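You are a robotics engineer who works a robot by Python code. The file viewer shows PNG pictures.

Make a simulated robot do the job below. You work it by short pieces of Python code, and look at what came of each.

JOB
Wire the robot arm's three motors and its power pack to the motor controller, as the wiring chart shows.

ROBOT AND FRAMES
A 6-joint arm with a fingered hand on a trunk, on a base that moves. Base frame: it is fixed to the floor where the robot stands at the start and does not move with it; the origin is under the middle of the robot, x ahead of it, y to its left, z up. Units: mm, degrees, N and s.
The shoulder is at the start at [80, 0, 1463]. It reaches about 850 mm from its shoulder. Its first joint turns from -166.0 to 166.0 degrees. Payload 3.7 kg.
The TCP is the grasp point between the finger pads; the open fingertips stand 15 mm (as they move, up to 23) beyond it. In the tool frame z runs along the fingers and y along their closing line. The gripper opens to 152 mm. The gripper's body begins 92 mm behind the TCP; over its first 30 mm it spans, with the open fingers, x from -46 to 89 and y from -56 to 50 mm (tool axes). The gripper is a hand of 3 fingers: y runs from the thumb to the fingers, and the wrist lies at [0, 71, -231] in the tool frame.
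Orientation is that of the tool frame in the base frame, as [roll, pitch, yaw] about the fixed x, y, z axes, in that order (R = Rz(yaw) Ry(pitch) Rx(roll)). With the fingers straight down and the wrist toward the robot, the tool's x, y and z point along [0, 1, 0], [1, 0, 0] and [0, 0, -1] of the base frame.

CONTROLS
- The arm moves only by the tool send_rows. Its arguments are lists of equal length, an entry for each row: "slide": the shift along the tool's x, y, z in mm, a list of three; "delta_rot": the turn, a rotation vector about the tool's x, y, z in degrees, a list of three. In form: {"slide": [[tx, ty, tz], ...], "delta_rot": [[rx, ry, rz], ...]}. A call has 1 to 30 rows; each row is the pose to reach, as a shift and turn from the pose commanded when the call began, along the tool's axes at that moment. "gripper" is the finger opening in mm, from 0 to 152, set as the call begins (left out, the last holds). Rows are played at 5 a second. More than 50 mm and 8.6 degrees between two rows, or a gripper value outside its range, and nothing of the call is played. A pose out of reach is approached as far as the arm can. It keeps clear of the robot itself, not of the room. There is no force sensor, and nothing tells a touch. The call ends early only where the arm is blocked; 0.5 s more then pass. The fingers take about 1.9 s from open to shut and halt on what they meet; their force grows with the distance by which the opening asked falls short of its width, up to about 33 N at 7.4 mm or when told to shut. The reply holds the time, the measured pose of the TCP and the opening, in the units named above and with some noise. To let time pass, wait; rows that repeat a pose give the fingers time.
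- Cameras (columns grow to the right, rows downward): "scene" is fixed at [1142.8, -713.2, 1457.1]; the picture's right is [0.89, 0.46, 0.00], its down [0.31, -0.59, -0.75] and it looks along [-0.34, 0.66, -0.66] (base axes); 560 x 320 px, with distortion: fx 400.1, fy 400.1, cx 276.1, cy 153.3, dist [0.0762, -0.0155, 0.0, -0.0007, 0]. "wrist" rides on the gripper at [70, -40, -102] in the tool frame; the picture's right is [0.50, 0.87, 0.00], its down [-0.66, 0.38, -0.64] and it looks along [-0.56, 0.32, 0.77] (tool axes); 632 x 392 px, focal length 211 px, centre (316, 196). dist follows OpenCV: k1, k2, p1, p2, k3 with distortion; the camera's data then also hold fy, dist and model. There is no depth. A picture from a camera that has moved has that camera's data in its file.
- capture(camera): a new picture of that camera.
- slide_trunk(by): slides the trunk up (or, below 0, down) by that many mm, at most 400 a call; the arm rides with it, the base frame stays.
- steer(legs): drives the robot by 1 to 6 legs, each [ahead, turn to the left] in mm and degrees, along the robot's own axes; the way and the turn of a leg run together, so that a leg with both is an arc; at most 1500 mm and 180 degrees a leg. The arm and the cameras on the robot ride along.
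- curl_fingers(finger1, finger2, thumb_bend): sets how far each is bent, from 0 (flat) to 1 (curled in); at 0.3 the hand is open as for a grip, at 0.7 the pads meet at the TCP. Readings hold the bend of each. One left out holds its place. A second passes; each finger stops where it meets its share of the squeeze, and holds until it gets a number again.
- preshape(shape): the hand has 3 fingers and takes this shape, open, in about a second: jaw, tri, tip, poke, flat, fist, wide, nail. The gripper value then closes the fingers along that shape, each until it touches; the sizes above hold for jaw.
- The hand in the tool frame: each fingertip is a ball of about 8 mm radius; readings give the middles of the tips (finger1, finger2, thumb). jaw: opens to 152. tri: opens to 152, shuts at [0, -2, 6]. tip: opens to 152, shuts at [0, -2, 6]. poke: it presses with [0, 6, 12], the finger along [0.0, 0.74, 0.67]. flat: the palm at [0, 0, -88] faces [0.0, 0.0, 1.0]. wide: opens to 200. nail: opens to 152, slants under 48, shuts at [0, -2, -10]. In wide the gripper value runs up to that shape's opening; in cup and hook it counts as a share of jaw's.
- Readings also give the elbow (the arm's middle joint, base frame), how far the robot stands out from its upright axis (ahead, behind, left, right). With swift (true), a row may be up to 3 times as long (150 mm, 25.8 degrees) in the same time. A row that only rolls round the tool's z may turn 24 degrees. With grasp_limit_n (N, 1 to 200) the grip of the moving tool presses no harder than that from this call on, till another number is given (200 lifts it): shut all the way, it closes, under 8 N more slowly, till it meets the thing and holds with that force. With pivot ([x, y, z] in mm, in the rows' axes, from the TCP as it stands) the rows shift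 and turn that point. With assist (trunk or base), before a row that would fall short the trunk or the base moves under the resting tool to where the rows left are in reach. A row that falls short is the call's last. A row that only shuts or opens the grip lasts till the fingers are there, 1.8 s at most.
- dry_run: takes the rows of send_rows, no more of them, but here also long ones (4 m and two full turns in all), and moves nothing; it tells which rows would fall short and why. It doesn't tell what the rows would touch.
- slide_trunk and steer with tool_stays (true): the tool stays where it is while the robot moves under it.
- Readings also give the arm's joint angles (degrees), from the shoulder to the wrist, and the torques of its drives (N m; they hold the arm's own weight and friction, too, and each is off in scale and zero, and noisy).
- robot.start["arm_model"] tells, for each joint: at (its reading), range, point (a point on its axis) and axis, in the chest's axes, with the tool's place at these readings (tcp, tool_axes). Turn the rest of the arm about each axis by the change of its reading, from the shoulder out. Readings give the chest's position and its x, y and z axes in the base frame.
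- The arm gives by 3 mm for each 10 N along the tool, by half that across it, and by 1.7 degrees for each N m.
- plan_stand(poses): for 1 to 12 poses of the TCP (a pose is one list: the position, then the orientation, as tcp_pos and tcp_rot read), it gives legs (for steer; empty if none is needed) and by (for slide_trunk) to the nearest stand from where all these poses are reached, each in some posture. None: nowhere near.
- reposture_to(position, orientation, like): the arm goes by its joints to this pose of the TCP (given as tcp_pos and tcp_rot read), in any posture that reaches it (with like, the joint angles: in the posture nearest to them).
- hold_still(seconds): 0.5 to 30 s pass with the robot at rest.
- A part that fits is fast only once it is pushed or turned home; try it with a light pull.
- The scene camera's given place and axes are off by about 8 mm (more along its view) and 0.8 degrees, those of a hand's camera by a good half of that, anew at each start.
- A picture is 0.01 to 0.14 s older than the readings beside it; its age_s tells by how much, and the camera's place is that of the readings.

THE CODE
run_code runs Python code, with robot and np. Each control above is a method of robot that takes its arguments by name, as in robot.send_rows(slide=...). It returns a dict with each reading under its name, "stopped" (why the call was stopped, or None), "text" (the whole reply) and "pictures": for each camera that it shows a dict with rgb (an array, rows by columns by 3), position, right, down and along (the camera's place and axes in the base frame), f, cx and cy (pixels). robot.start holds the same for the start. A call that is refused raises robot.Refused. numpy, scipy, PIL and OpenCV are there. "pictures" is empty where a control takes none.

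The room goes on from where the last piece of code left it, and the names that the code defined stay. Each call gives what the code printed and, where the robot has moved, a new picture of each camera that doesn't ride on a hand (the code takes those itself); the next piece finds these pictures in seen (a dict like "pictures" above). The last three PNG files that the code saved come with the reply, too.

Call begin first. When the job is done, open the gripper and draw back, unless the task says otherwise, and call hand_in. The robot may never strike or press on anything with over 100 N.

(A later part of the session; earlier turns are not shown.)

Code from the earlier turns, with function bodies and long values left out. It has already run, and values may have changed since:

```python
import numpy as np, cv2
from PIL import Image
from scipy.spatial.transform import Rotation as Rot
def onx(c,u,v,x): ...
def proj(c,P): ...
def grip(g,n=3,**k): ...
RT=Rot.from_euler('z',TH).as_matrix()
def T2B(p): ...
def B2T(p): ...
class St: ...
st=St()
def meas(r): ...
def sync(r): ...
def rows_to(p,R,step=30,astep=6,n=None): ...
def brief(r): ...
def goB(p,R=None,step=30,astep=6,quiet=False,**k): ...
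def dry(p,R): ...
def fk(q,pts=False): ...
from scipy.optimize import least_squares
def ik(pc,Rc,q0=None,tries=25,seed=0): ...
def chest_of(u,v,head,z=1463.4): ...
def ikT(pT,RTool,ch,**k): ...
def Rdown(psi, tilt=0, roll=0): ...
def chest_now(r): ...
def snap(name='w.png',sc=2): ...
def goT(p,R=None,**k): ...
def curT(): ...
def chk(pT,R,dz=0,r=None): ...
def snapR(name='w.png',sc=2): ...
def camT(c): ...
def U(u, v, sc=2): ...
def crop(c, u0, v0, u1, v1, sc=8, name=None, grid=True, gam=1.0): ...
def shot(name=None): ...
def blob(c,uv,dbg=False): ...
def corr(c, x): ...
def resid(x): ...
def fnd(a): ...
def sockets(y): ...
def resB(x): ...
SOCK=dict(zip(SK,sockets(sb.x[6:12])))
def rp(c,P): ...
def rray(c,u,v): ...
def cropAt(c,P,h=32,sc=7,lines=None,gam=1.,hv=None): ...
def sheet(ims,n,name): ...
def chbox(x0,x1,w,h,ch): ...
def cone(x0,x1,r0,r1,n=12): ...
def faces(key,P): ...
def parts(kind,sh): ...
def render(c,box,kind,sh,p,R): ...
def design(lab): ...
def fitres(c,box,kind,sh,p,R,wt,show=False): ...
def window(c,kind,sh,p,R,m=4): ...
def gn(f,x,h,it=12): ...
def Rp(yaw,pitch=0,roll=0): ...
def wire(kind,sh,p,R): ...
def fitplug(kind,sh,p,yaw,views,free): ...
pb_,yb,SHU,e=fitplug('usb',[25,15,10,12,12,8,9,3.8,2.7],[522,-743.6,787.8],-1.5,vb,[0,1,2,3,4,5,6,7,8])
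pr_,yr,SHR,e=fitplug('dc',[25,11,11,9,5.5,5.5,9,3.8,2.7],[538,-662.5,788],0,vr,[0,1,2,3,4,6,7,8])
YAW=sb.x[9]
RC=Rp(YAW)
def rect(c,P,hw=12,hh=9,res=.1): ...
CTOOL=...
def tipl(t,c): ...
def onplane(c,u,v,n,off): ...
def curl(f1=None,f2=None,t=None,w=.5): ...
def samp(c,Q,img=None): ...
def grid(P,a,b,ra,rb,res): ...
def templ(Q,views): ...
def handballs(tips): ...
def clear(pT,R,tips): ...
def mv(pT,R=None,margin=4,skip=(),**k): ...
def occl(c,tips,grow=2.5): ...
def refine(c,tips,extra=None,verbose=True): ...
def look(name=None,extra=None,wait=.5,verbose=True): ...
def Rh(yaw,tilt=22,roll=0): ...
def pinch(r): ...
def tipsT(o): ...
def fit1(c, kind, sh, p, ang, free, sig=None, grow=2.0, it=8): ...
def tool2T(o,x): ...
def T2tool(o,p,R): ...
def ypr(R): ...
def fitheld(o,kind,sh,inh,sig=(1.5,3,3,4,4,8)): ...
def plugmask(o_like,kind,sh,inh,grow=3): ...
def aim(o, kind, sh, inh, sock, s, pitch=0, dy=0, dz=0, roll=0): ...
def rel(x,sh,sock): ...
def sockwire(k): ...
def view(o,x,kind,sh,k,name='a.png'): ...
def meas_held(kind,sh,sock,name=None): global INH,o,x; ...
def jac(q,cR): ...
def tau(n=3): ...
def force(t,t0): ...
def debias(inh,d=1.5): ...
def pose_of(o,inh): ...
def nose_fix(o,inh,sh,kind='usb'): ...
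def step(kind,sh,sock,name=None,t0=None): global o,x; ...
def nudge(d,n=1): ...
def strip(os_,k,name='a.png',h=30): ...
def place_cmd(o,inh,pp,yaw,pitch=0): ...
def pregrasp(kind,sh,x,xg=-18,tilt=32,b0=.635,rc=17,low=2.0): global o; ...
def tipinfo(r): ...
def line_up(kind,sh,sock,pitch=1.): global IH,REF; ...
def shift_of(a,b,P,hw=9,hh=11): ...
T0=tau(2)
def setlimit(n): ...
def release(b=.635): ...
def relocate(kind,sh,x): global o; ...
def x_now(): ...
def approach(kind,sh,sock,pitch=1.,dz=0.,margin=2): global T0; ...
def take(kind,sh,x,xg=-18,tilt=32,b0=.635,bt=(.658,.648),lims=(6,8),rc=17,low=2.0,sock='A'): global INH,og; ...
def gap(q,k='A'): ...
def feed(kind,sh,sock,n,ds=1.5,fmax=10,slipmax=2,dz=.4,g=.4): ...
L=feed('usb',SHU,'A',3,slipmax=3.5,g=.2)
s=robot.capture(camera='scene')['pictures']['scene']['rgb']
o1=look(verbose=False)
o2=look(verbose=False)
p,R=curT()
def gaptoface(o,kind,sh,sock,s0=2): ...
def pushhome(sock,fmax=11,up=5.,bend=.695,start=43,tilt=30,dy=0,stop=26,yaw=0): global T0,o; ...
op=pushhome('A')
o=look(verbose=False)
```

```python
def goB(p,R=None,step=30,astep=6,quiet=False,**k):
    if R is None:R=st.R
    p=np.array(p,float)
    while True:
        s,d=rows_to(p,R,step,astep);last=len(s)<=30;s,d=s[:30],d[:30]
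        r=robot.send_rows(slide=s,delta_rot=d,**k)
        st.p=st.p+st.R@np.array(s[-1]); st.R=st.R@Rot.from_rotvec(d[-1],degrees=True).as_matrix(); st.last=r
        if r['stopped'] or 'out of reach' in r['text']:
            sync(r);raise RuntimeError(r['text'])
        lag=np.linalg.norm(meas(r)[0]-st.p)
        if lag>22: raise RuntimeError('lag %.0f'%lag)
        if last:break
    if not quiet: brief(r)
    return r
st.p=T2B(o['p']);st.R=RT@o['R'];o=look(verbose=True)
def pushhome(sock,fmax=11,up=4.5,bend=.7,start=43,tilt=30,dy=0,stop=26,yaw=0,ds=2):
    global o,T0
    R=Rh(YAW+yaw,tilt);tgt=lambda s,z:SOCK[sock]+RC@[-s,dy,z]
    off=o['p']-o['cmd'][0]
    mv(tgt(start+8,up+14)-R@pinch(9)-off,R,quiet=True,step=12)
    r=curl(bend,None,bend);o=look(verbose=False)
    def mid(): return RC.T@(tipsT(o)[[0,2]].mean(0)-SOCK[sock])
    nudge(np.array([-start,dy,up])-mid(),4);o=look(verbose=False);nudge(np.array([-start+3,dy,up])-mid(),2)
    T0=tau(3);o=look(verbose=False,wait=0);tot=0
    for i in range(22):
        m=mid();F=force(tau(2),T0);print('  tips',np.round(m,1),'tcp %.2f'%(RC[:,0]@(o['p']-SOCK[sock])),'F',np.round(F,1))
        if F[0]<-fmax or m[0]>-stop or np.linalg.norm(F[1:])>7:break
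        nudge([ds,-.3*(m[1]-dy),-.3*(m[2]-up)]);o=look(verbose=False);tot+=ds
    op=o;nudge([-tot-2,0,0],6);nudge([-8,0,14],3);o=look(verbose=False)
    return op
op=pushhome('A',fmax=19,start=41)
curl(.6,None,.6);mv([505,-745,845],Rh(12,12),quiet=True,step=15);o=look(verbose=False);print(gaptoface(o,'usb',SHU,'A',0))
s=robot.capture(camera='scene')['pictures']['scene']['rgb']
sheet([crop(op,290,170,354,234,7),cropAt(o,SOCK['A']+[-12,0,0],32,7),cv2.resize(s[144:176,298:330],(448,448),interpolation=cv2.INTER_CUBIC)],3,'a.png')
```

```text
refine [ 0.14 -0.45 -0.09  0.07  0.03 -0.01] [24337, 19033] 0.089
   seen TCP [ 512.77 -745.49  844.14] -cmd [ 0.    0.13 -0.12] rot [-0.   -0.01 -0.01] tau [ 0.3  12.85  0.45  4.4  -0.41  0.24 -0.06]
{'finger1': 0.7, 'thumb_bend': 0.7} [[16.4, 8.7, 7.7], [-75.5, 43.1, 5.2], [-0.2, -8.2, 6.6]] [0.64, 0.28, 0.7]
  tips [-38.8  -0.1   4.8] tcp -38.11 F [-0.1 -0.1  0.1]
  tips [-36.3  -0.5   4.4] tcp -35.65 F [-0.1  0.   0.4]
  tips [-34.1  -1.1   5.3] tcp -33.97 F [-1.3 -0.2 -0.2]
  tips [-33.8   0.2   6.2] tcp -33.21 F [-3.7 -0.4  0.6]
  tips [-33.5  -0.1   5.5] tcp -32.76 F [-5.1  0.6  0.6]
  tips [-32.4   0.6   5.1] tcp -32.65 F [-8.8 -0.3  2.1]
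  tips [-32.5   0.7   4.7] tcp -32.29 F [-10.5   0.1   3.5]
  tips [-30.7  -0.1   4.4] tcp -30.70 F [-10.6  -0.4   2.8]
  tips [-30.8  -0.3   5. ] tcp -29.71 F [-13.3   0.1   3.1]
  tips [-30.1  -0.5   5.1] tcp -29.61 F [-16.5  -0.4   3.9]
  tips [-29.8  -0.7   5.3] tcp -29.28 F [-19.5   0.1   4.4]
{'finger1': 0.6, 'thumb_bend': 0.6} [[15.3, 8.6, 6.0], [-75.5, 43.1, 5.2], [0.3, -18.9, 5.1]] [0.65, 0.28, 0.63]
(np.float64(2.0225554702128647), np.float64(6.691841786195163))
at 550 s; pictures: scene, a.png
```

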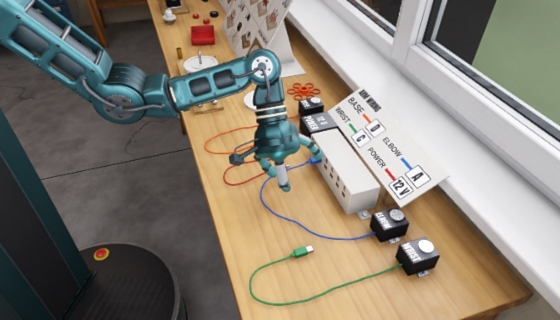

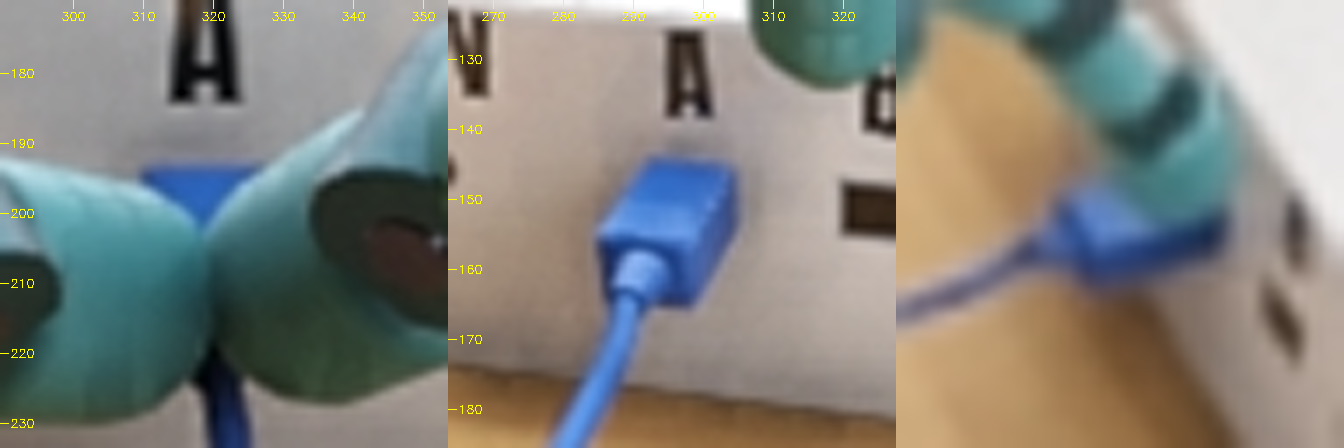

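```python
def pulltest(sock,bt=.655,rc=17,lim=8,fmax=4.2,xg=19):
    global o,T0
    R=Rh(YAW,30);off=o['p']-o['cmd'][0]
    mv(SOCK[sock]+RC@[-xg-12,0,20]-R@pinch(rc)-off,R,quiet=True,step=12);curl(bt-.025,None,bt-.02);o=look(verbose=False)
    def mid(): return RC.T@(o['p']+o['R']@pinch(rc)-SOCK[sock])
    nudge(np.array([-xg,0,0.5])-mid(),5);o=look(verbose=False);nudge(np.array([-xg,0,0.5])-mid());T0=tau(2)
    curl(bt,None,bt-.005);setlimit(lim);r=curl(.8,None,.8,w=1);o=look(verbose=False);o1=o;print(tipinfo(r),force(tau(2),T0));tot=0
    for i in range(6):
        nudge([-1.2,0,0]);tot+=1.2;F=force(tau(2),T0);o=look(verbose=False,wait=0);print('  pull',np.round(mid(),1),np.round(F,1))
        if F[0]>fmax:break
    o2=o;nudge([tot,0,0],3);setlimit(6);release(bt-.025);nudge([-14,0,16],4);o=look(verbose=False)
    return o1,o2
def inspect(kind,sh,sock):
    global o
    mv([505,SOCK[sock][1]-45,845],Rh(12,12),quiet=True,step=15);o=look(verbose=False);print('gap',gaptoface(o,kind,sh,sock,1))
    return cropAt(o,SOCK[sock]+[-12,0,0],32,7)
o1,o2=pulltest('A');im=inspect('usb',SHU,'A')
sheet([crop(o1,290,180,354,244,7),crop(o2,290,180,354,244,7),im],3,'a.png')
```

```text
{'finger1': 0.63, 'thumb_bend': 0.635} [[18.8, 10.7, 5.3], [-75.5, 43.1, 5.2], [0.1, -22.3, 5.4]] [0.63, 0.28, 0.63]
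{'finger1': 0.655, 'thumb_bend': 0.65} [[16.1, 9.2, 6.1], [-75.5, 43.1, 5.2], [-1.0, -18.4, 4.6]] [0.65, 0.28, 0.63]
{'finger1': 0.8, 'thumb_bend': 0.8} [[12.6, 8.3, 5.2], [-75.5, 43.1, 5.2], [0.5, -15.6, 5.9]] [0.67, 0.28, 0.66]
('f1 r,z', array([15.1,  5.2]), 'th', array([15.6,  5.9]), 'D', np.float64(26.8)) [-1.11 -2.49 -1.22]
  pull [-19.4   0.3   0.6] [-1.3 -2.3 -0.6]
  pull [-19.8   0.3   0.5] [ 1.3 -1.9 -0.5]
  pull [-20.2   0.4   0.7] [ 3.6 -2.1 -1.5]
  pull [-20.7   0.8   0.8] [ 5.1 -2.3 -1.2]
{'thumb_bend': 0.63} [[13.3, 7.5, 5.9], [-75.5, 43.1, 5.2], [-0.1, -21.0, 5.7]] [0.66, 0.28, 0.63]
{'finger1': 0.63} [[19.3, 11.0, 6.9], [-75.5, 43.1, 5.2], [-0.1, -21.0, 5.7]] [0.63, 0.28, 0.63]
gap (np.float64(0.10676249780499347), np.float64(6.292128999070459))
at 579 s; pictures: scene, a.png
```

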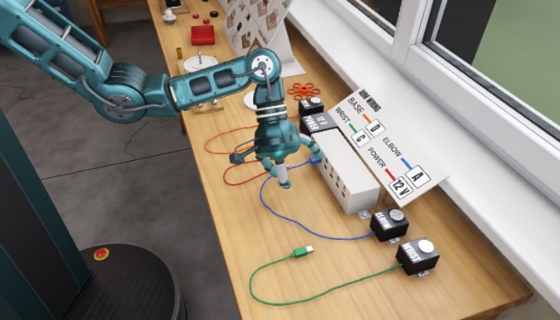

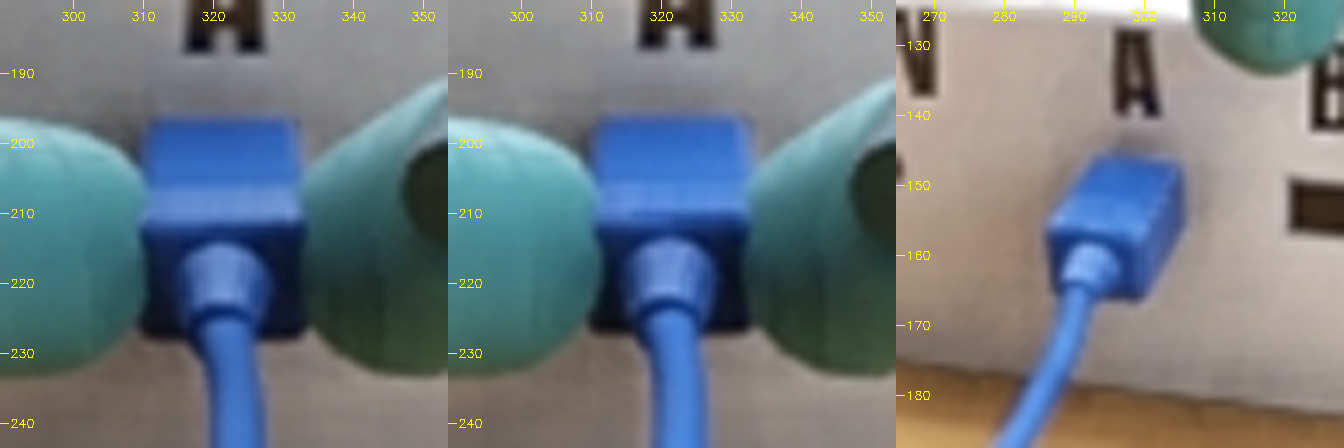

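```python
mv([490,-690,850],Rh(0,32),quiet=True,step=15);curl(.63,.34,.63)
o=look(verbose=False);off=o['p']-o['cmd'][0];Rg=Rh(yr,32)
mv(pr_+[-20,0,30]-Rg@pinch(15)-off,Rg,quiet=True,step=12)
x=relocate('dc',SHR,np.r_[pr_,yr,0,0])
xg=pregrasp('dc',SHR,x,-17,32,b0=.648,rc=14.5,low=1.5);og=o
Image.fromarray(o['rgb'][::-1,::-1]).save('w.png')
sheet([cropAt(o,xg[:3]+[-10,0,0],42,7,wire('dc',SHR,xg[:3],Rp(*xg[3:])),hv=36)],1,'a.png')
```

```text
{'finger1': 0.63, 'finger2': 0.34, 'thumb_bend': 0.63} [[19.3, 11.0, 6.9], [-75.5, 43.1, 5.2], [-0.1, -21.0, 5.7]] [0.63, 0.28, 0.63]
  plug [ 538.75 -662.83  787.73    0.47    0.      0.  ] 5.8
{'finger1': 0.648, 'thumb_bend': 0.653} [[17.2, 9.2, 6.0], [-75.5, 43.1, 5.2], [-1.0, -18.1, 6.0]] [0.64, 0.28, 0.65]
  plug [ 538.86 -663.01  787.73    0.29    0.      0.  ] 6.2
Traceback (most recent call last):
  File "code70", line 6, in <module>
    xg=pregrasp('dc',SHR,x,-17,32,b0=.648,rc=14.5,low=1.5);og=o
  File "code47", line 8, in pregrasp
    mv(G+[0,0,dz]-Rg@pinch(rc)-off,Rg,skip=('table',),quiet=True,step=8)
    ~~^^^^^^^^^^^^^^^^^^^^^^^^^^^^^^^^^^^^^^^^^^^^^^^^^^^^^^^^^^^^^^^^^^
  File "code29", line 25, in mv
    if bad: raise RuntimeError(f'too near {bad}')
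            ^^^^^^^^^^^^^^^^^^^^^^^^^^^^^^^^^^^^^
RuntimeError: too near {'ctl': np.float64(3.0)}
at 587 s; pictures: scene
```

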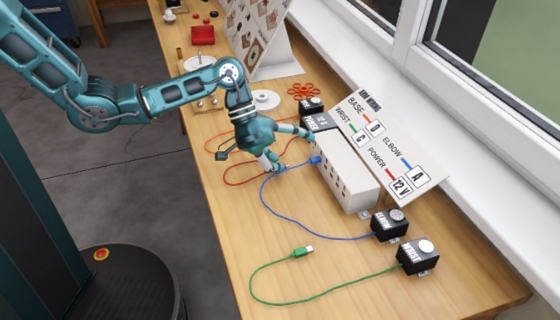

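```python
curl(None,.35);o=look(verbose=False)
xg=pregrasp('dc',SHR,x,-17,32,b0=.648,rc=14.5,low=1.5);og=o
Image.fromarray(o['rgb'][::-1,::-1]).save('w.png')
sheet([cropAt(o,xg[:3]+[-10,0,0],42,7,wire('dc',SHR,xg[:3],Rp(*xg[3:])),hv=36)],1,'a.png')
```

```text
{'finger2': 0.35} [[17.2, 9.2, 6.0], [-75.5, 43.1, 5.2], [-1.0, -18.1, 6.0]] [0.64, 0.28, 0.65]
{'finger1': 0.648, 'thumb_bend': 0.653} [[17.2, 9.2, 6.0], [-75.5, 43.1, 5.2], [-1.0, -18.1, 6.0]] [0.64, 0.28, 0.65]
  plug [ 538.52 -662.93  787.73    0.3     0.      0.  ] 6.0
Traceback (most recent call last):
  File "code71", line 3, in <module>
    xg=pregrasp('dc',SHR,x,-17,32,b0=.648,rc=14.5,low=1.5);og=o
  File "code47", line 8, in pregrasp
    mv(G+[0,0,dz]-Rg@pinch(rc)-off,Rg,skip=('table',),quiet=True,step=8)
    ~~^^^^^^^^^^^^^^^^^^^^^^^^^^^^^^^^^^^^^^^^^^^^^^^^^^^^^^^^^^^^^^^^^^
  File "code29", line 25, in mv
    if bad: raise RuntimeError(f'too near {bad}')
            ^^^^^^^^^^^^^^^^^^^^^^^^^^^^^^^^^^^^^
RuntimeError: too near {'ctl': np.float64(2.0)}
at 591 s; pictures: scene
```

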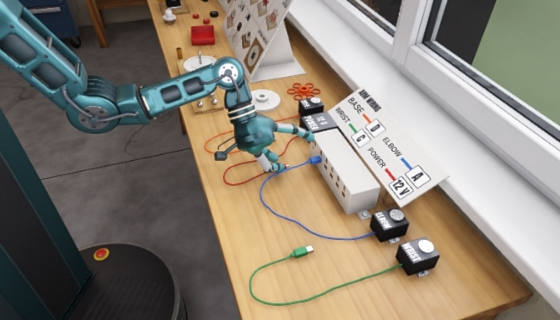

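```python
print(st.last['joint torques']);o1=look(verbose=False)
p,R=curT();mv(p+[-12,0,8],quiet=True,step=8,margin=1);print(st.last['joint torques'],st.last['fingertips'])
setlimit(200);curl(None,.35);o=look(verbose=False)
sheet([crop(q,230,90,410,260,3) for q in(o1,o)],2,'a.png')
```

```text
[0.09, 10.13, 0.35, 4.66, -0.44, 0.34, -0.03]
[0.13, 10.43, 0.55, 4.37, -0.46, 0.37, 0.0] [[17.2, 9.2, 6.0], [-75.5, 43.1, 5.2], [-1.0, -18.1, 6.0]]
{'finger2': 0.35} [[17.2, 9.2, 6.0], [-65.1, 37.3, 6.0], [-1.0, -18.1, 6.0]] [0.64, 0.35, 0.65]
at 595 s; pictures: scene, a.png
```

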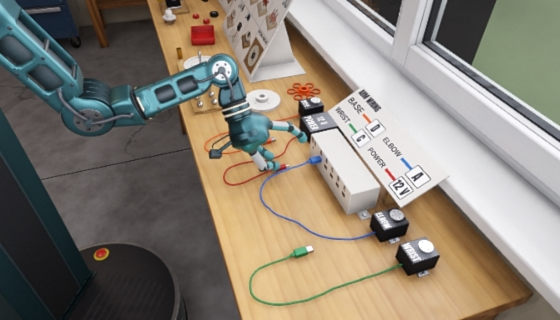

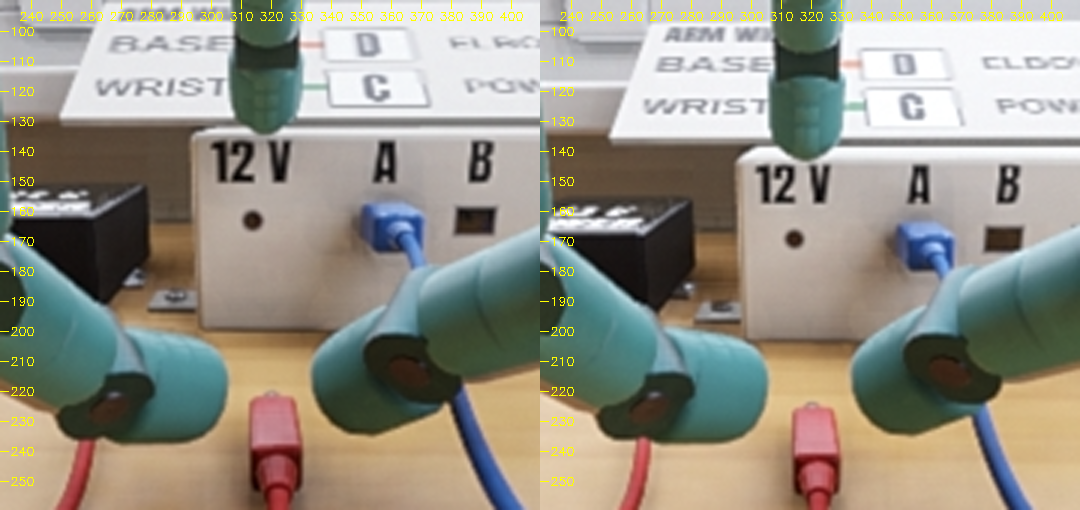

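```python
xg=pregrasp('dc',SHR,x,-17,32,b0=.648,rc=14.5,low=1.5);og=o
sheet([cropAt(o,xg[:3]+[-10,0,0],60,6,wire('dc',SHR,xg[:3],Rp(*xg[3:])),hv=36)],1,'a.png')
```

```text
{'finger1': 0.648, 'thumb_bend': 0.653} [[17.2, 9.2, 6.0], [-65.1, 37.3, 6.0], [-1.0, -18.1, 6.0]] [0.64, 0.35, 0.65]
  plug [ 538.77 -662.97  787.73    0.11    0.      0.  ] 6.0
  plug [ 538.83 -662.69  787.73    0.85    0.      0.  ] 5.7
  F [-0.13 -0.11 -0.24] tips [[-19.97  16.76   3.42]
 [-18.42 -15.99   4.59]]
at 601 s; pictures: scene, a.png
```

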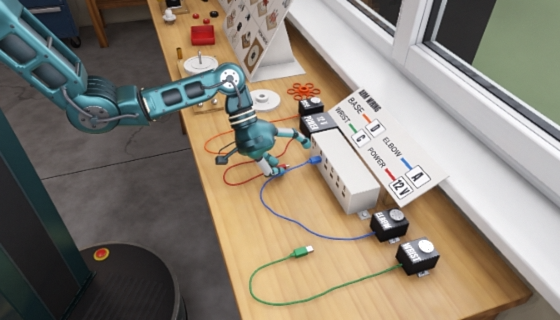

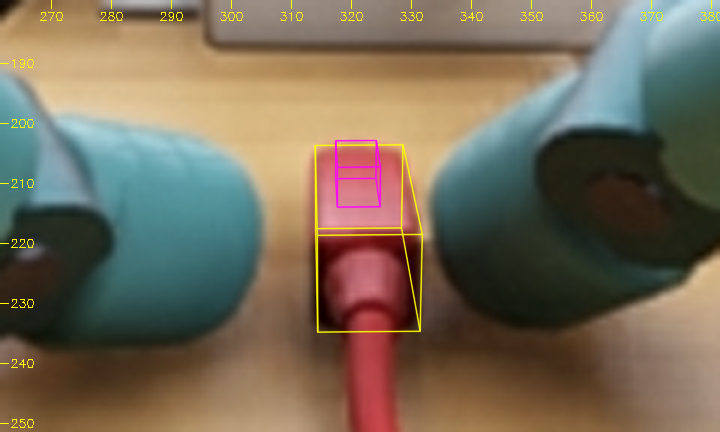

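```python
def seat_tips(t0,fz=1.2,n=5):
    global o
    for i in range(n):
        F=force(tau(2),t0)
        if F[2]>fz:break
        p,R=curT();mv(p+[0,0,-.7],skip=('table',),quiet=True)
    o=look(verbose=False);print('  F',F,'tips',np.round((tipsT(o)[[0,2]]-xg[:3])@Rp(xg[3]),1).ravel())
t0=tau(2);curl(.668,None,.66);seat_tips(t0);o1=o
INH=T2tool(o,xg[:3],Rp(xg[3]))
setlimit(6);r=curl(.8,None,.8,w=1.5);print(tipinfo(r));o2=look(verbose=False)
p,R=curT();mv(p+[0,0,7],skip=('table',),quiet=True,step=2);o=look(verbose=False);print(tipinfo(st.last))
sheet([crop(q,285,180,355,250,7) for q in(o1,o2,o)],3,'a.png')
```

```text
{'finger1': 0.668, 'thumb_bend': 0.66} [[13.5, 8.2, 6.5], [-65.1, 37.3, 6.0], [0.1, -15.4, 5.8]] [0.66, 0.35, 0.66]
  F [-0.02  0.11  1.41] tips [-17.5  14.2   3.7 -18.2 -13.    4.3]
{'finger1': 0.8, 'thumb_bend': 0.8} [[10.1, 7.1, 7.1], [-65.1, 37.3, 6.0], [-0.4, -14.6, 4.8]] [0.68, 0.35, 0.66]
('f1 r,z', array([12.3,  7.1]), 'th', array([14.6,  4.8]), 'D', np.float64(24.2))
('f1 r,z', array([12.3,  7.1]), 'th', array([14.6,  4.8]), 'D', np.float64(24.2))
at 612 s; pictures: scene, a.png
```

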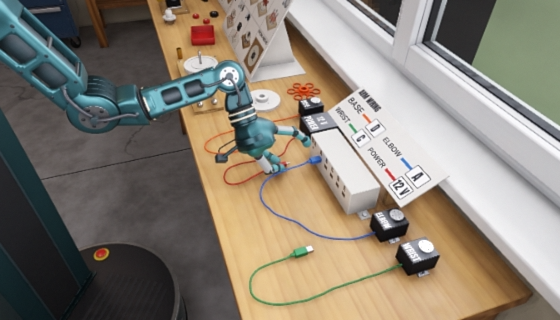

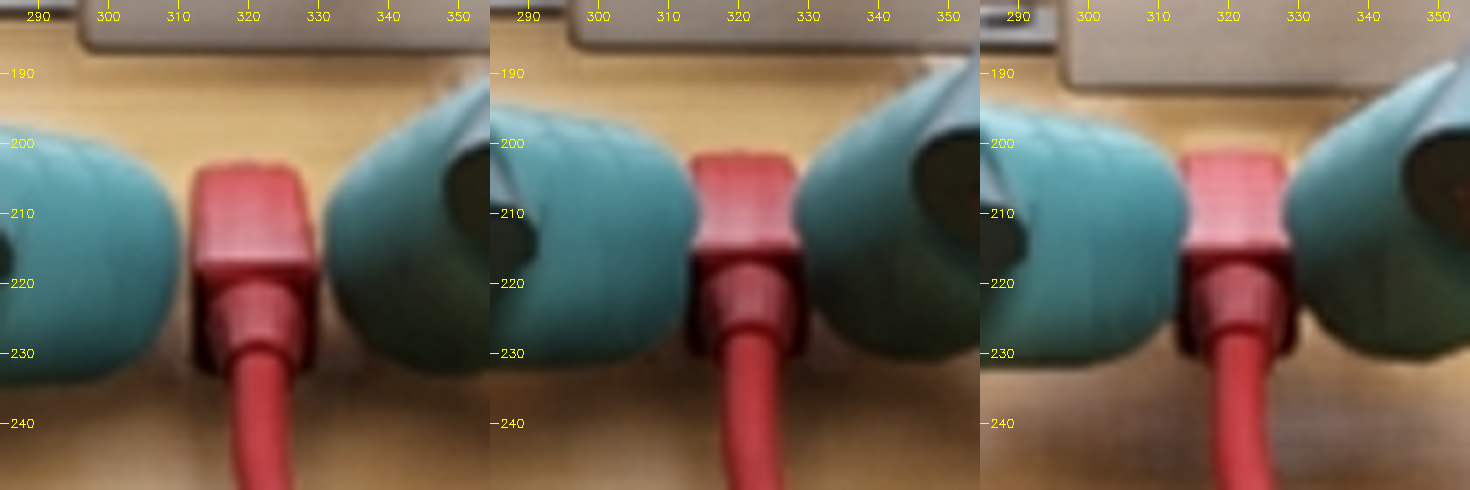

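```python
o1=o
setlimit(8);r=curl(.8,None,.8,w=1.5);print(tipinfo(r));o=look(verbose=False)
meas_held('dc',SHR,'12')
sheet([crop(o,285,180,355,250,7),cropAt(o,x[:3]+[-10,0,0],35,7,wire('dc',SHR,x[:3],Rp(*x[3:])))],2,'a.png')
```

```text
{'finger1': 0.8, 'thumb_bend': 0.8} [[12.1, 7.2, 6.5], [-65.1, 37.3, 6.0], [0.2, -13.5, 5.5]] [0.67, 0.35, 0.67]
('f1 r,z', array([14.1,  6.5]), 'th', array([13.5,  5.5]), 'D', np.float64(23.9))
   refine [ 0.8  -0.76  0.37  0.03  0.11 -0.02] [12452, 15950] 0.101
   seen TCP [ 524.34 -662.68  807.23] -cmd [-0.23  0.66 -0.07] rot [-0.09 -0.02 -0.34] tau [ 0.28 10.08  0.24  4.83 -0.46  0.35  0.  ]
   plug [ 538.25 -661.76  794.13   -0.25   -3.21  -10.72] 6.99 pinch in plug [-16.8   -1.31   3.24]
   tip vs socket (in, left, up) [-64.58  -5.82 -28.69] ypr [  0.98  -3.21 -10.72]
at 616 s; pictures: scene, a.png
```

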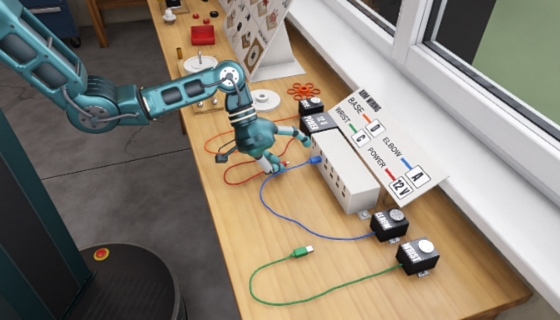

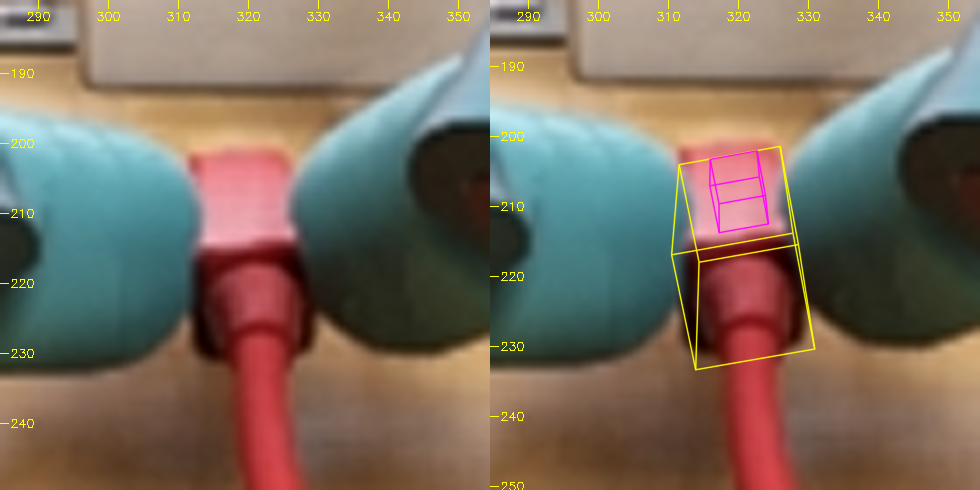

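```python
setlimit(9);r=curl(.8,None,.8,w=1.5);print(tipinfo(r))
p,R=curT();mv(p+[0,0,34],quiet=True,step=8);o=look(verbose=False);REF=o
I0=T2tool(og,xg[:3],Rp(xg[3]))
def kp(inh,sh): 
    L,W,H=sh[:3];return np.array([rp(CTOOL,inh[0]+inh[1]@np.array(q,float)) for q in([0,W/2,H/2],[0,-W/2,H/2],[-L,W/2,H/2],[-L,-W/2,H/2],[-L,W/2,-H/2],[-L,-W/2,-H/2])])
print(kp(I0,SHR))
sheet([crop(q,302,192,340,240,16) for q in(og,o)],2,'a.png')
```

```text
{'finger1': 0.8, 'thumb_bend': 0.8} [[13.1, 7.8, 6.3], [-65.1, 37.3, 6.0], [-0.7, -11.1, 5.3]] [0.66, 0.35, 0.67]
('f1 r,z', array([15.2,  6.3]), 'th', array([11.1,  5.3]), 'D', np.float64(23.4))
[[314.04 203.74]
 [328.66 203.64]
 [314.39 218.71]
 [331.88 218.57]
 [314.46 234.86]
 [331.52 234.71]]
at 620 s; pictures: scene, a.png
```

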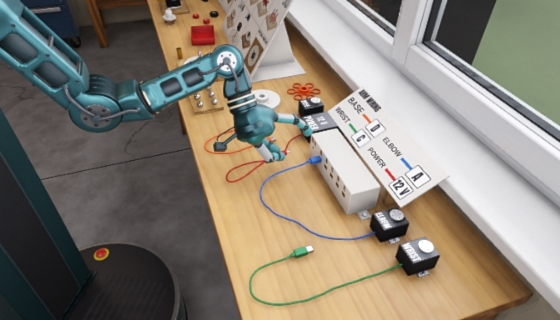

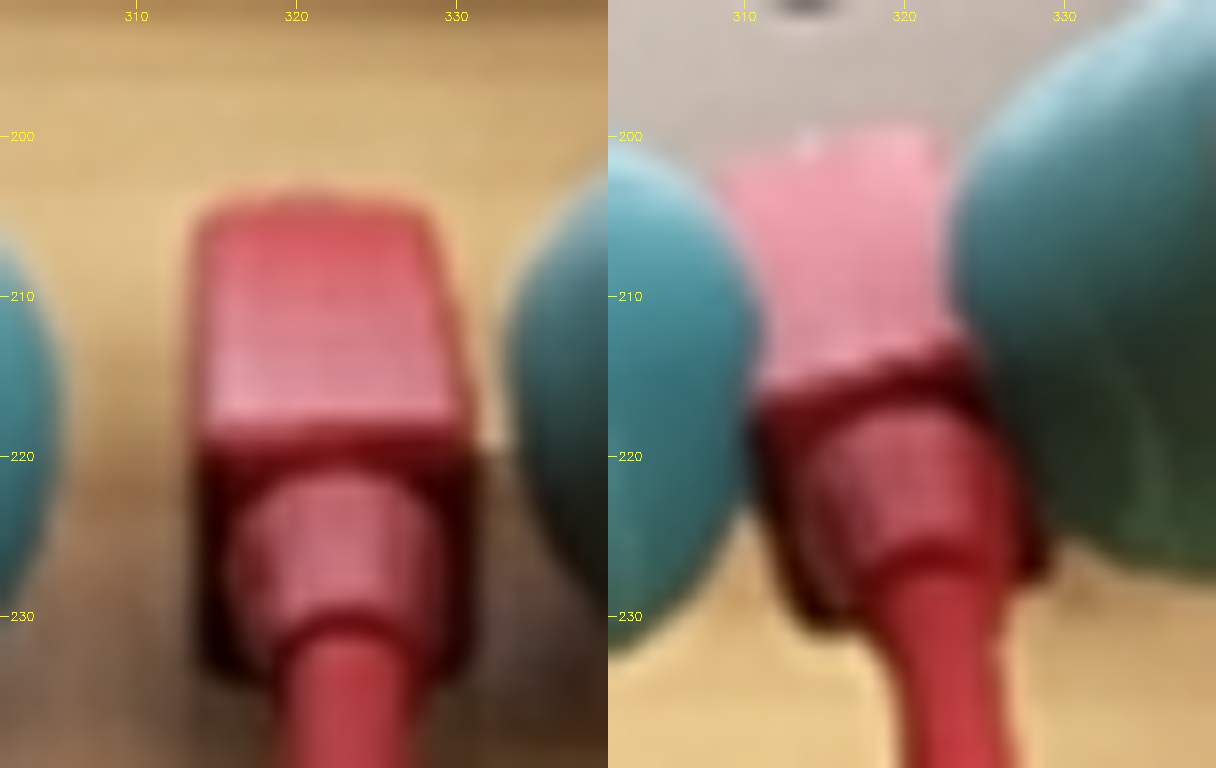

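```python
def solve_kp(I0,sh,shifts,slope,fwd=1.):
    L,W,H=sh[:3];K=np.array([[0,0,H/2],[-L,0,H/2],[-L,0,-H/2]]);pr=lambda I,P:np.array([rp(CTOOL,I[0]+I[1]@q) for q in P])
    tg=pr(I0,K)+np.array(shifts)
    mk=lambda y:(I0[0]+I0[1]@y[:3],I0[1]@Rp(*y[3:]))
    def f(y):
        I=mk(y);e=pr(I,np.array([[-L,W/2,H/2],[-L,-W/2,H/2]]));sl=np.degrees(np.arctan2(*(e[1]-e[0])[::-1]))
        return np.r_[(pr(I,K)-tg).ravel()/.25,(sl-slope)/1.,(y[0]-fwd)/.7]
    s=least_squares(f,np.zeros(6));print(s.x,s.fun);return mk(s.x)
IH=solve_kp(I0,SHR,[(-6.0,-3.4),(-4.6,-3.8),(-1.2,-4.5)],-13);INH=IH
x=pose_of(o,IH);print(x);ROLL=x[5]
def aim(o,kind,sh,inh,sock,s,pitch=0,dy=0,dz=0,roll=None):
    Rpl=Rp(YAW,pitch,ROLL if kind=='dc' else 0);tip=SOCK[sock]+RC@[-s,dy,dz];pp=tip-Rpl@[sh[3],0,0]
    R=Rpl@inh[1].T;p=pp-R@inh[0];pc,Rc=o['cmd']
    return p-(o['p']-pc),Rc@o['R'].T@R
p,R=aim(o,'dc',SHR,IH,'12',45,pitch=.5,dz=2);mv(p,R,step=10,astep=4,quiet=True);step('dc',SHR,'12');o1=o
d=approach('dc',SHR,'12',pitch=.5,dz=0.1);print(shift_of(REF,o,IH[0]+IH[1]@[-25,0,1.5]))
sheet([crop(o1,296,180,340,236,12),crop(o,296,180,340,236,12),cropAt(o,o['p']+o['R']@IH[0]+[0,0,0],22,12,wire('dc',SHR,*tool2T(o,IH))+sockwire('12'),hv=28)],3,'a.png')
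```

```text
[  1.2    3.07   2.24   3.32   0.42 -11.66] [-0.11 -0.11 -0.4  -0.39  0.51  0.52  0.52  0.28]
[ 540.07 -660.18  829.93    4.15    0.37  -11.71]
tip(in,left,up) [-46.1    0.36   2.18] ypr [  0.58   0.42 -11.69] seen-cmd [-1.28  0.16  0.61] F None tips [ 13.1   7.8   6.3  -0.7 -11.1   5.3]
{'ctl': np.float64(8.9)}
tip(in,left,up) [-13.5   -0.54  -0.34] ypr [  0.03   0.41 -11.67] seen-cmd [-0.77 -0.41  0.21] F None tips [ 13.1   7.8   6.3  -0.7 -11.1   5.3]
tip(in,left,up) [-6.63  1.21  0.52] ypr [  0.03   0.37 -11.66] seen-cmd [-0.37  0.79  0.65] F None tips [ 13.1   7.8   6.3  -0.7 -11.1   5.3]
tip(in,left,up) [-3.87 -0.58  0.19] ypr [  0.02   0.39 -11.69] seen-cmd [-0.26  0.21  0.73] F [ 0.06 -0.08 -0.13] tips [ 13.1   7.8   6.3  -0.7 -11.1   5.3]
[0.  0.2]
at 629 s; pictures: scene, a.png
```

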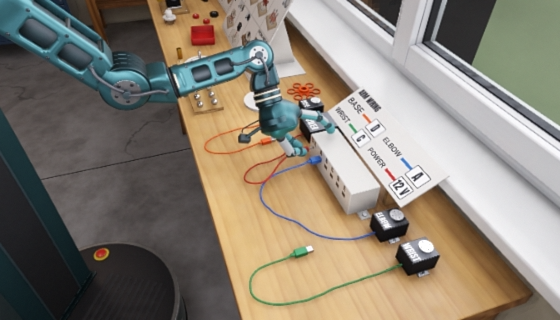

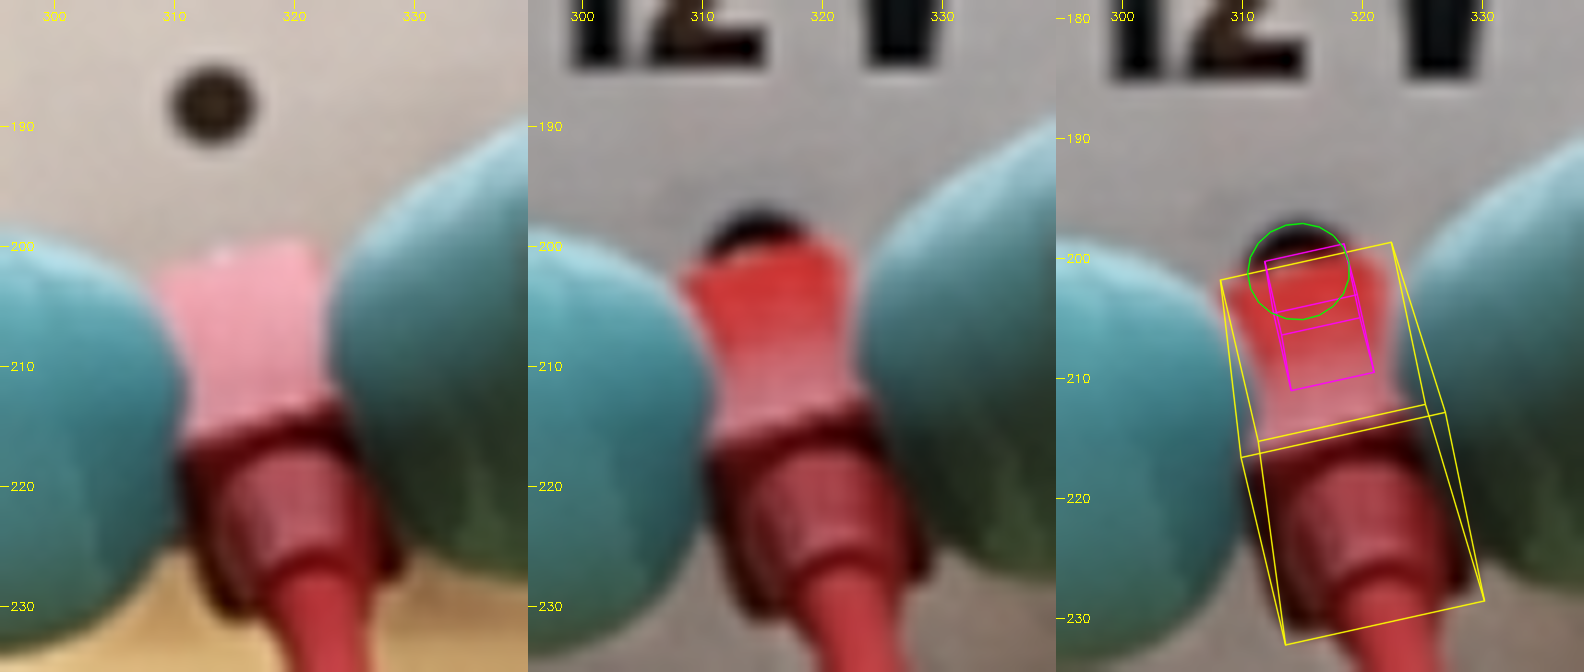

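```python
def feed(kind,sh,sock,n,ds=1.5,fmax=10,slipmax=2,dz=.4,dy=0,g=.4,dmax=99):
    L=[];d=o['d']
    for i in range(n):
        nudge([ds,-g*(d[1]-dy),-g*(d[2]-dz)])
        import io,contextlib
        with contextlib.redirect_stdout(io.StringIO()): d=step(kind,sh,sock,t0=T0)
        L.append(o);s_=shift_of(REF,o,IH[0]+IH[1]@[-sh[0],0,1.5]);F=force(o['tau'],T0)
        print('  d',np.round(d,1),'F',np.round(F,1),'shift',s_)
        if np.linalg.norm(F)>fmax or np.linalg.norm(s_)>slipmax or d[0]>dmax:break
    return L
L=feed('dc',SHR,'12',9,dz=.1,dy=-.3,slipmax=1.4,dmax=8);strip(L[-8:],'12',h=20)
```

```text
d [-2.2  0.  -0.3] F [-0.2  0.2  0.2] shift [-0.2  0. ]
  d [-1.1 -0.2 -0.4] F [-0.   0.1  0.1] shift [-0.2  0.2]
  d [-0.  -0.6  0.5] F [-0.7 -0.3 -0. ] shift [-0.2  0.2]
  d [1.1 0.  0.5] F [-1.8 -0.6  0.1] shift [-0.2  0.2]
  d [ 1.7 -0.6 -0.4] F [-2.6 -0.2  0.2] shift [0.  0.4]
  d [ 2.7 -0.6 -0.4] F [-3.9 -0.2  0.3] shift [0.  0.6]
  d [ 3.4 -0.7 -0.4] F [-4.5  0.   0.4] shift [-0.2  0.6]
  d [ 4.3 -0.2 -0.2] F [-5.4 -0.   0.5] shift [-0.2  0.6]
  d [5.7 0.3 0.8] F [-6.3  0.   0.5] shift [-0.6  0.6]
at 643 s; pictures: scene, a.png
```

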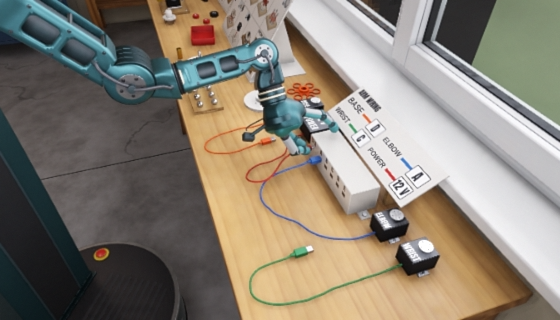

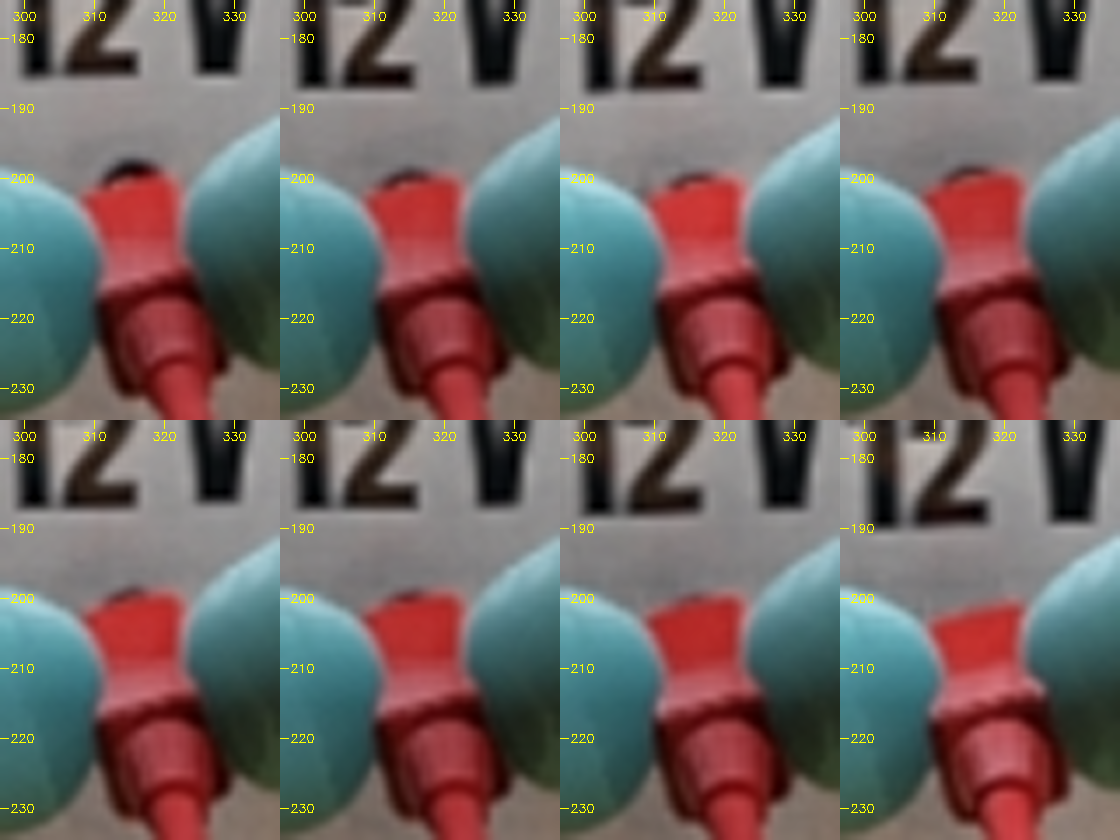

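```python
L=feed('dc',SHR,'12',4,dz=.1,dy=-.2,slipmax=1.5,dmax=9,fmax=12,g=.3);strip(L,'12',h=20)
```

```text
d [ 7.5 -0.1  0. ] F [-6.1  0.3  0.3] shift [-0.2  2.6]
at 644 s; pictures: scene, a.png
```

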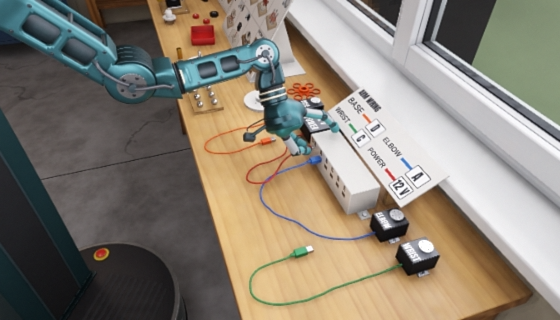

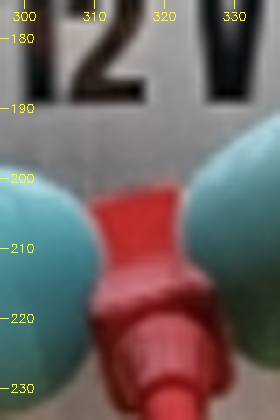

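```python
for i in range(5):
    nudge([-1.5,0,0]);d=step('dc',SHR,'12',t0=T0);F=force(o['tau'],T0);print('    shift',shift_of(REF,o,IH[0]+IH[1]@[-25,0,1.5]))
    if F[0]>-.6:break
```

```text
tip(in,left,up) [7.4  0.03 0.5 ] ypr [ -0.06   0.16 -11.66] seen-cmd [-2.43  0.74  0.67] F [-4.73 -0.19  0.44] tips [13.3  8.8  6.2  0.8 -9.8  3.9]
    shift [-0.2  2.2]
tip(in,left,up) [6.97 0.07 0.83] ypr [ -0.     0.35 -11.66] seen-cmd [-1.4   0.74  0.91] F [-1.28 -0.26 -0.46] tips [13.3  8.8  6.2  0.8 -9.8  3.9]
    shift [-0.2  2. ]
tip(in,left,up) [ 6.58 -0.5   0.14] ypr [  0.     0.36 -11.66] seen-cmd [-0.31  0.13  0.22] F [-0.18 -0.03 -0.3 ] tips [13.3  8.8  6.2  0.8 -9.8  3.9]
    shift [0.  2.2]
at 649 s; pictures: scene
```

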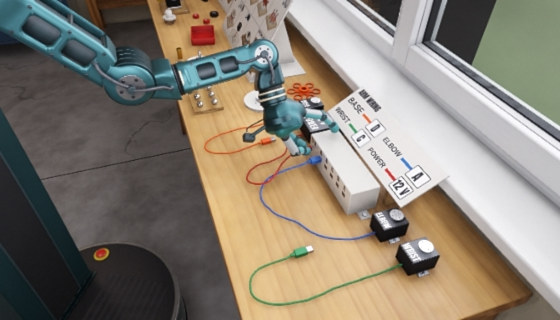

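```python
release(.645);o1=look(verbose=False);setlimit(200)
nudge([-22,0,12],5);o=look(verbose=False);o2=o
sheet([crop(q,290,180,345,240,7) for q in(o1,o2)],2,'a.png')
x,e=fit1(o,'dc',SHR,SOCK['12']-4*RC[:,0],[YAW,0,-10],[0,4,5],grow=1.);print(x,SOCK['12'],e)
```

```text
{'thumb_bend': 0.645} [[13.7, 8.3, 7.0], [-65.1, 37.3, 6.0], [0.1, -16.2, 3.6]] [0.66, 0.35, 0.64]
{'finger1': 0.645} [[17.0, 10.8, 6.3], [-65.1, 37.3, 6.0], [-0.8, -19.7, 6.2]] [0.64, 0.35, 0.64]
[ 599.74 -657.28  822.31   -1.23   -5.92  -15.06] [ 611.89 -657.36  822.31] 8.780875695799917
at 654 s; pictures: scene, a.png
```

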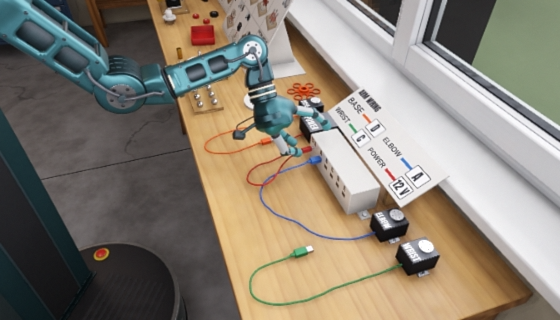

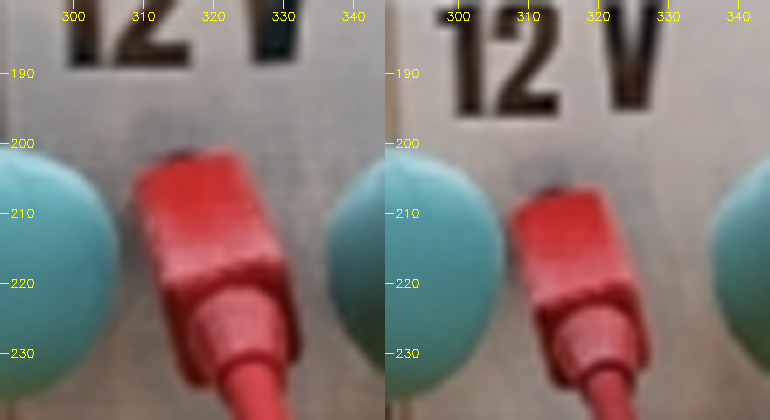

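```python
mv([505,-700,850],Rh(14,18),quiet=True,step=15);o=look(verbose=False)
sheet([cropAt(o,SOCK['12']+[-16,0,0],26,14),cropAt(o,SOCK['12']+[-16,0,0],26,14,wire('dc',SHR,SOCK['12']-4*RC[:,0],Rp(YAW,0,-13)))],2,'a.png')
for q,uv in((o1,(323.0,225.8)),(o2,(319.6,228.3))):
    print(RC.T@(onx(q,631-uv[0],391-uv[1],SOCK['12'][0]-29)-SOCK['12']))
```

```text
[-28.97  -1.66  -1.35]
[-28.97  -1.86  -1.99]
at 657 s; pictures: scene, a.png
```

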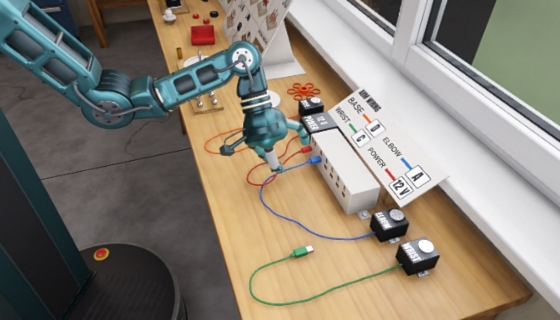

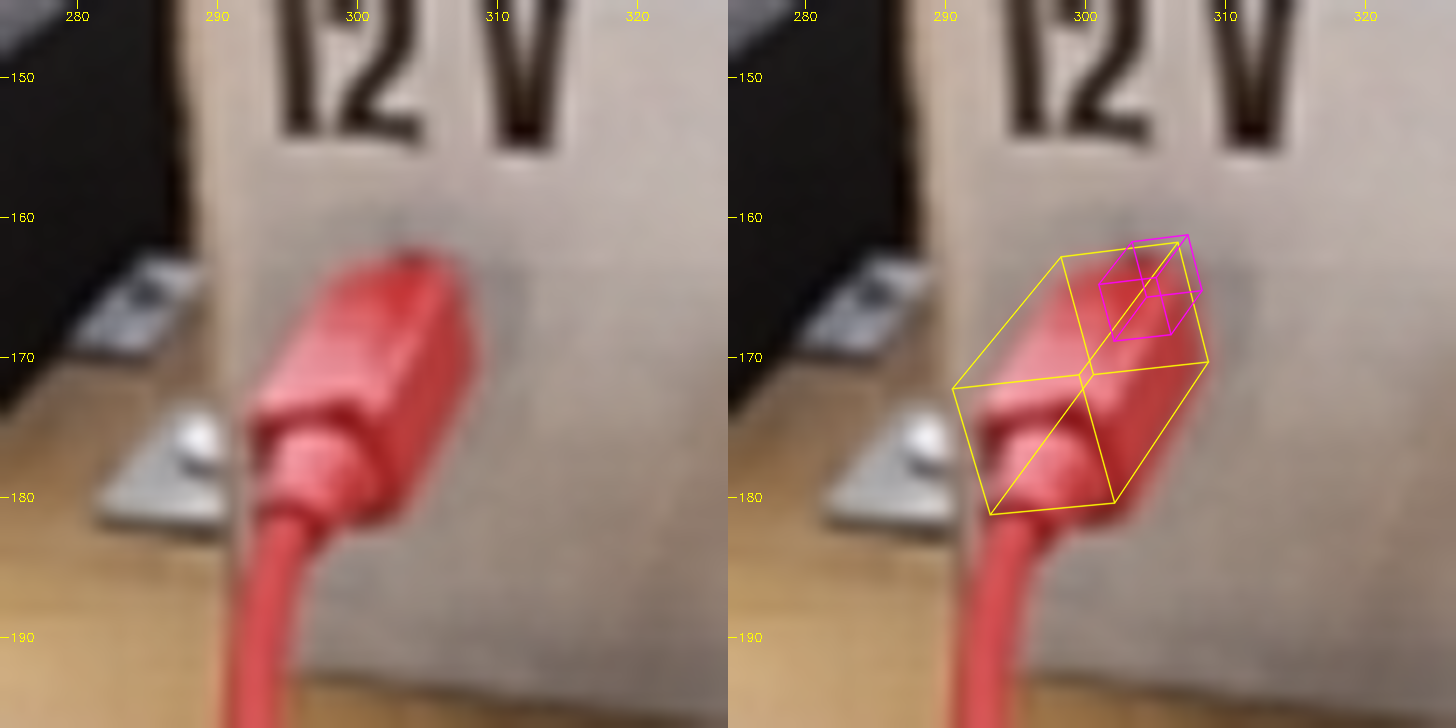

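```python
op=pushhome('12',fmax=15,up=2.5,dy=-1,start=43,bend=.703,stop=27,tilt=31)
curl(.6,None,.6);im=inspect('dc',SHR,'12')
sheet([crop(op,290,175,354,239,7),im,cropAt(o,SOCK['12']+[-12,0,0],32,7,wire('dc',SHR,SOCK['12'],Rp(YAW,0,-13))[:6])],3,'a.png')
```

```text
{'finger1': 0.703, 'thumb_bend': 0.703} [[7.1, 5.2, 7.1], [-65.1, 37.3, 6.0], [0.0, -9.3, 5.0]] [0.69, 0.35, 0.7]
  tips [-39.9  -0.6   2.2] tcp -39.69 F [-0.1  0.1  0.1]
  tips [-37.9  -1.    2.5] tcp -37.90 F [ 0.2  0.5 -0.2]
  tips [-36.6  -0.6   3.7] tcp -36.01 F [-1.4  0.4  0.7]
  tips [-36.9  -1.2   2.4] tcp -36.36 F [-3.1 -0.3  0.1]
  tips [-33.1  -1.3   4.3] tcp -32.83 F [-3.1  0.8  2.6]
  tips [-30.3  -0.5   4.1] tcp -30.65 F [-1.3  1.   3.3]
  tips [-29.   -0.1   2.4] tcp -28.50 F [-0.8  0.5  1.9]
  tips [-29.3  -0.2   2.1] tcp -28.10 F [-4.4  1.   2.6]
  tips [-26.3  -1.1   2.8] tcp -25.99 F [-3.7  1.6  2.7]
{'finger1': 0.6, 'thumb_bend': 0.6} [[23.0, 13.1, 6.6], [-65.1, 37.3, 6.0], [-0.4, -26.7, 6.3]] [0.6, 0.35, 0.6]
gap (np.float64(4.465085222507696), np.float64(9.656229486121337))
at 689 s; pictures: scene, a.png
```

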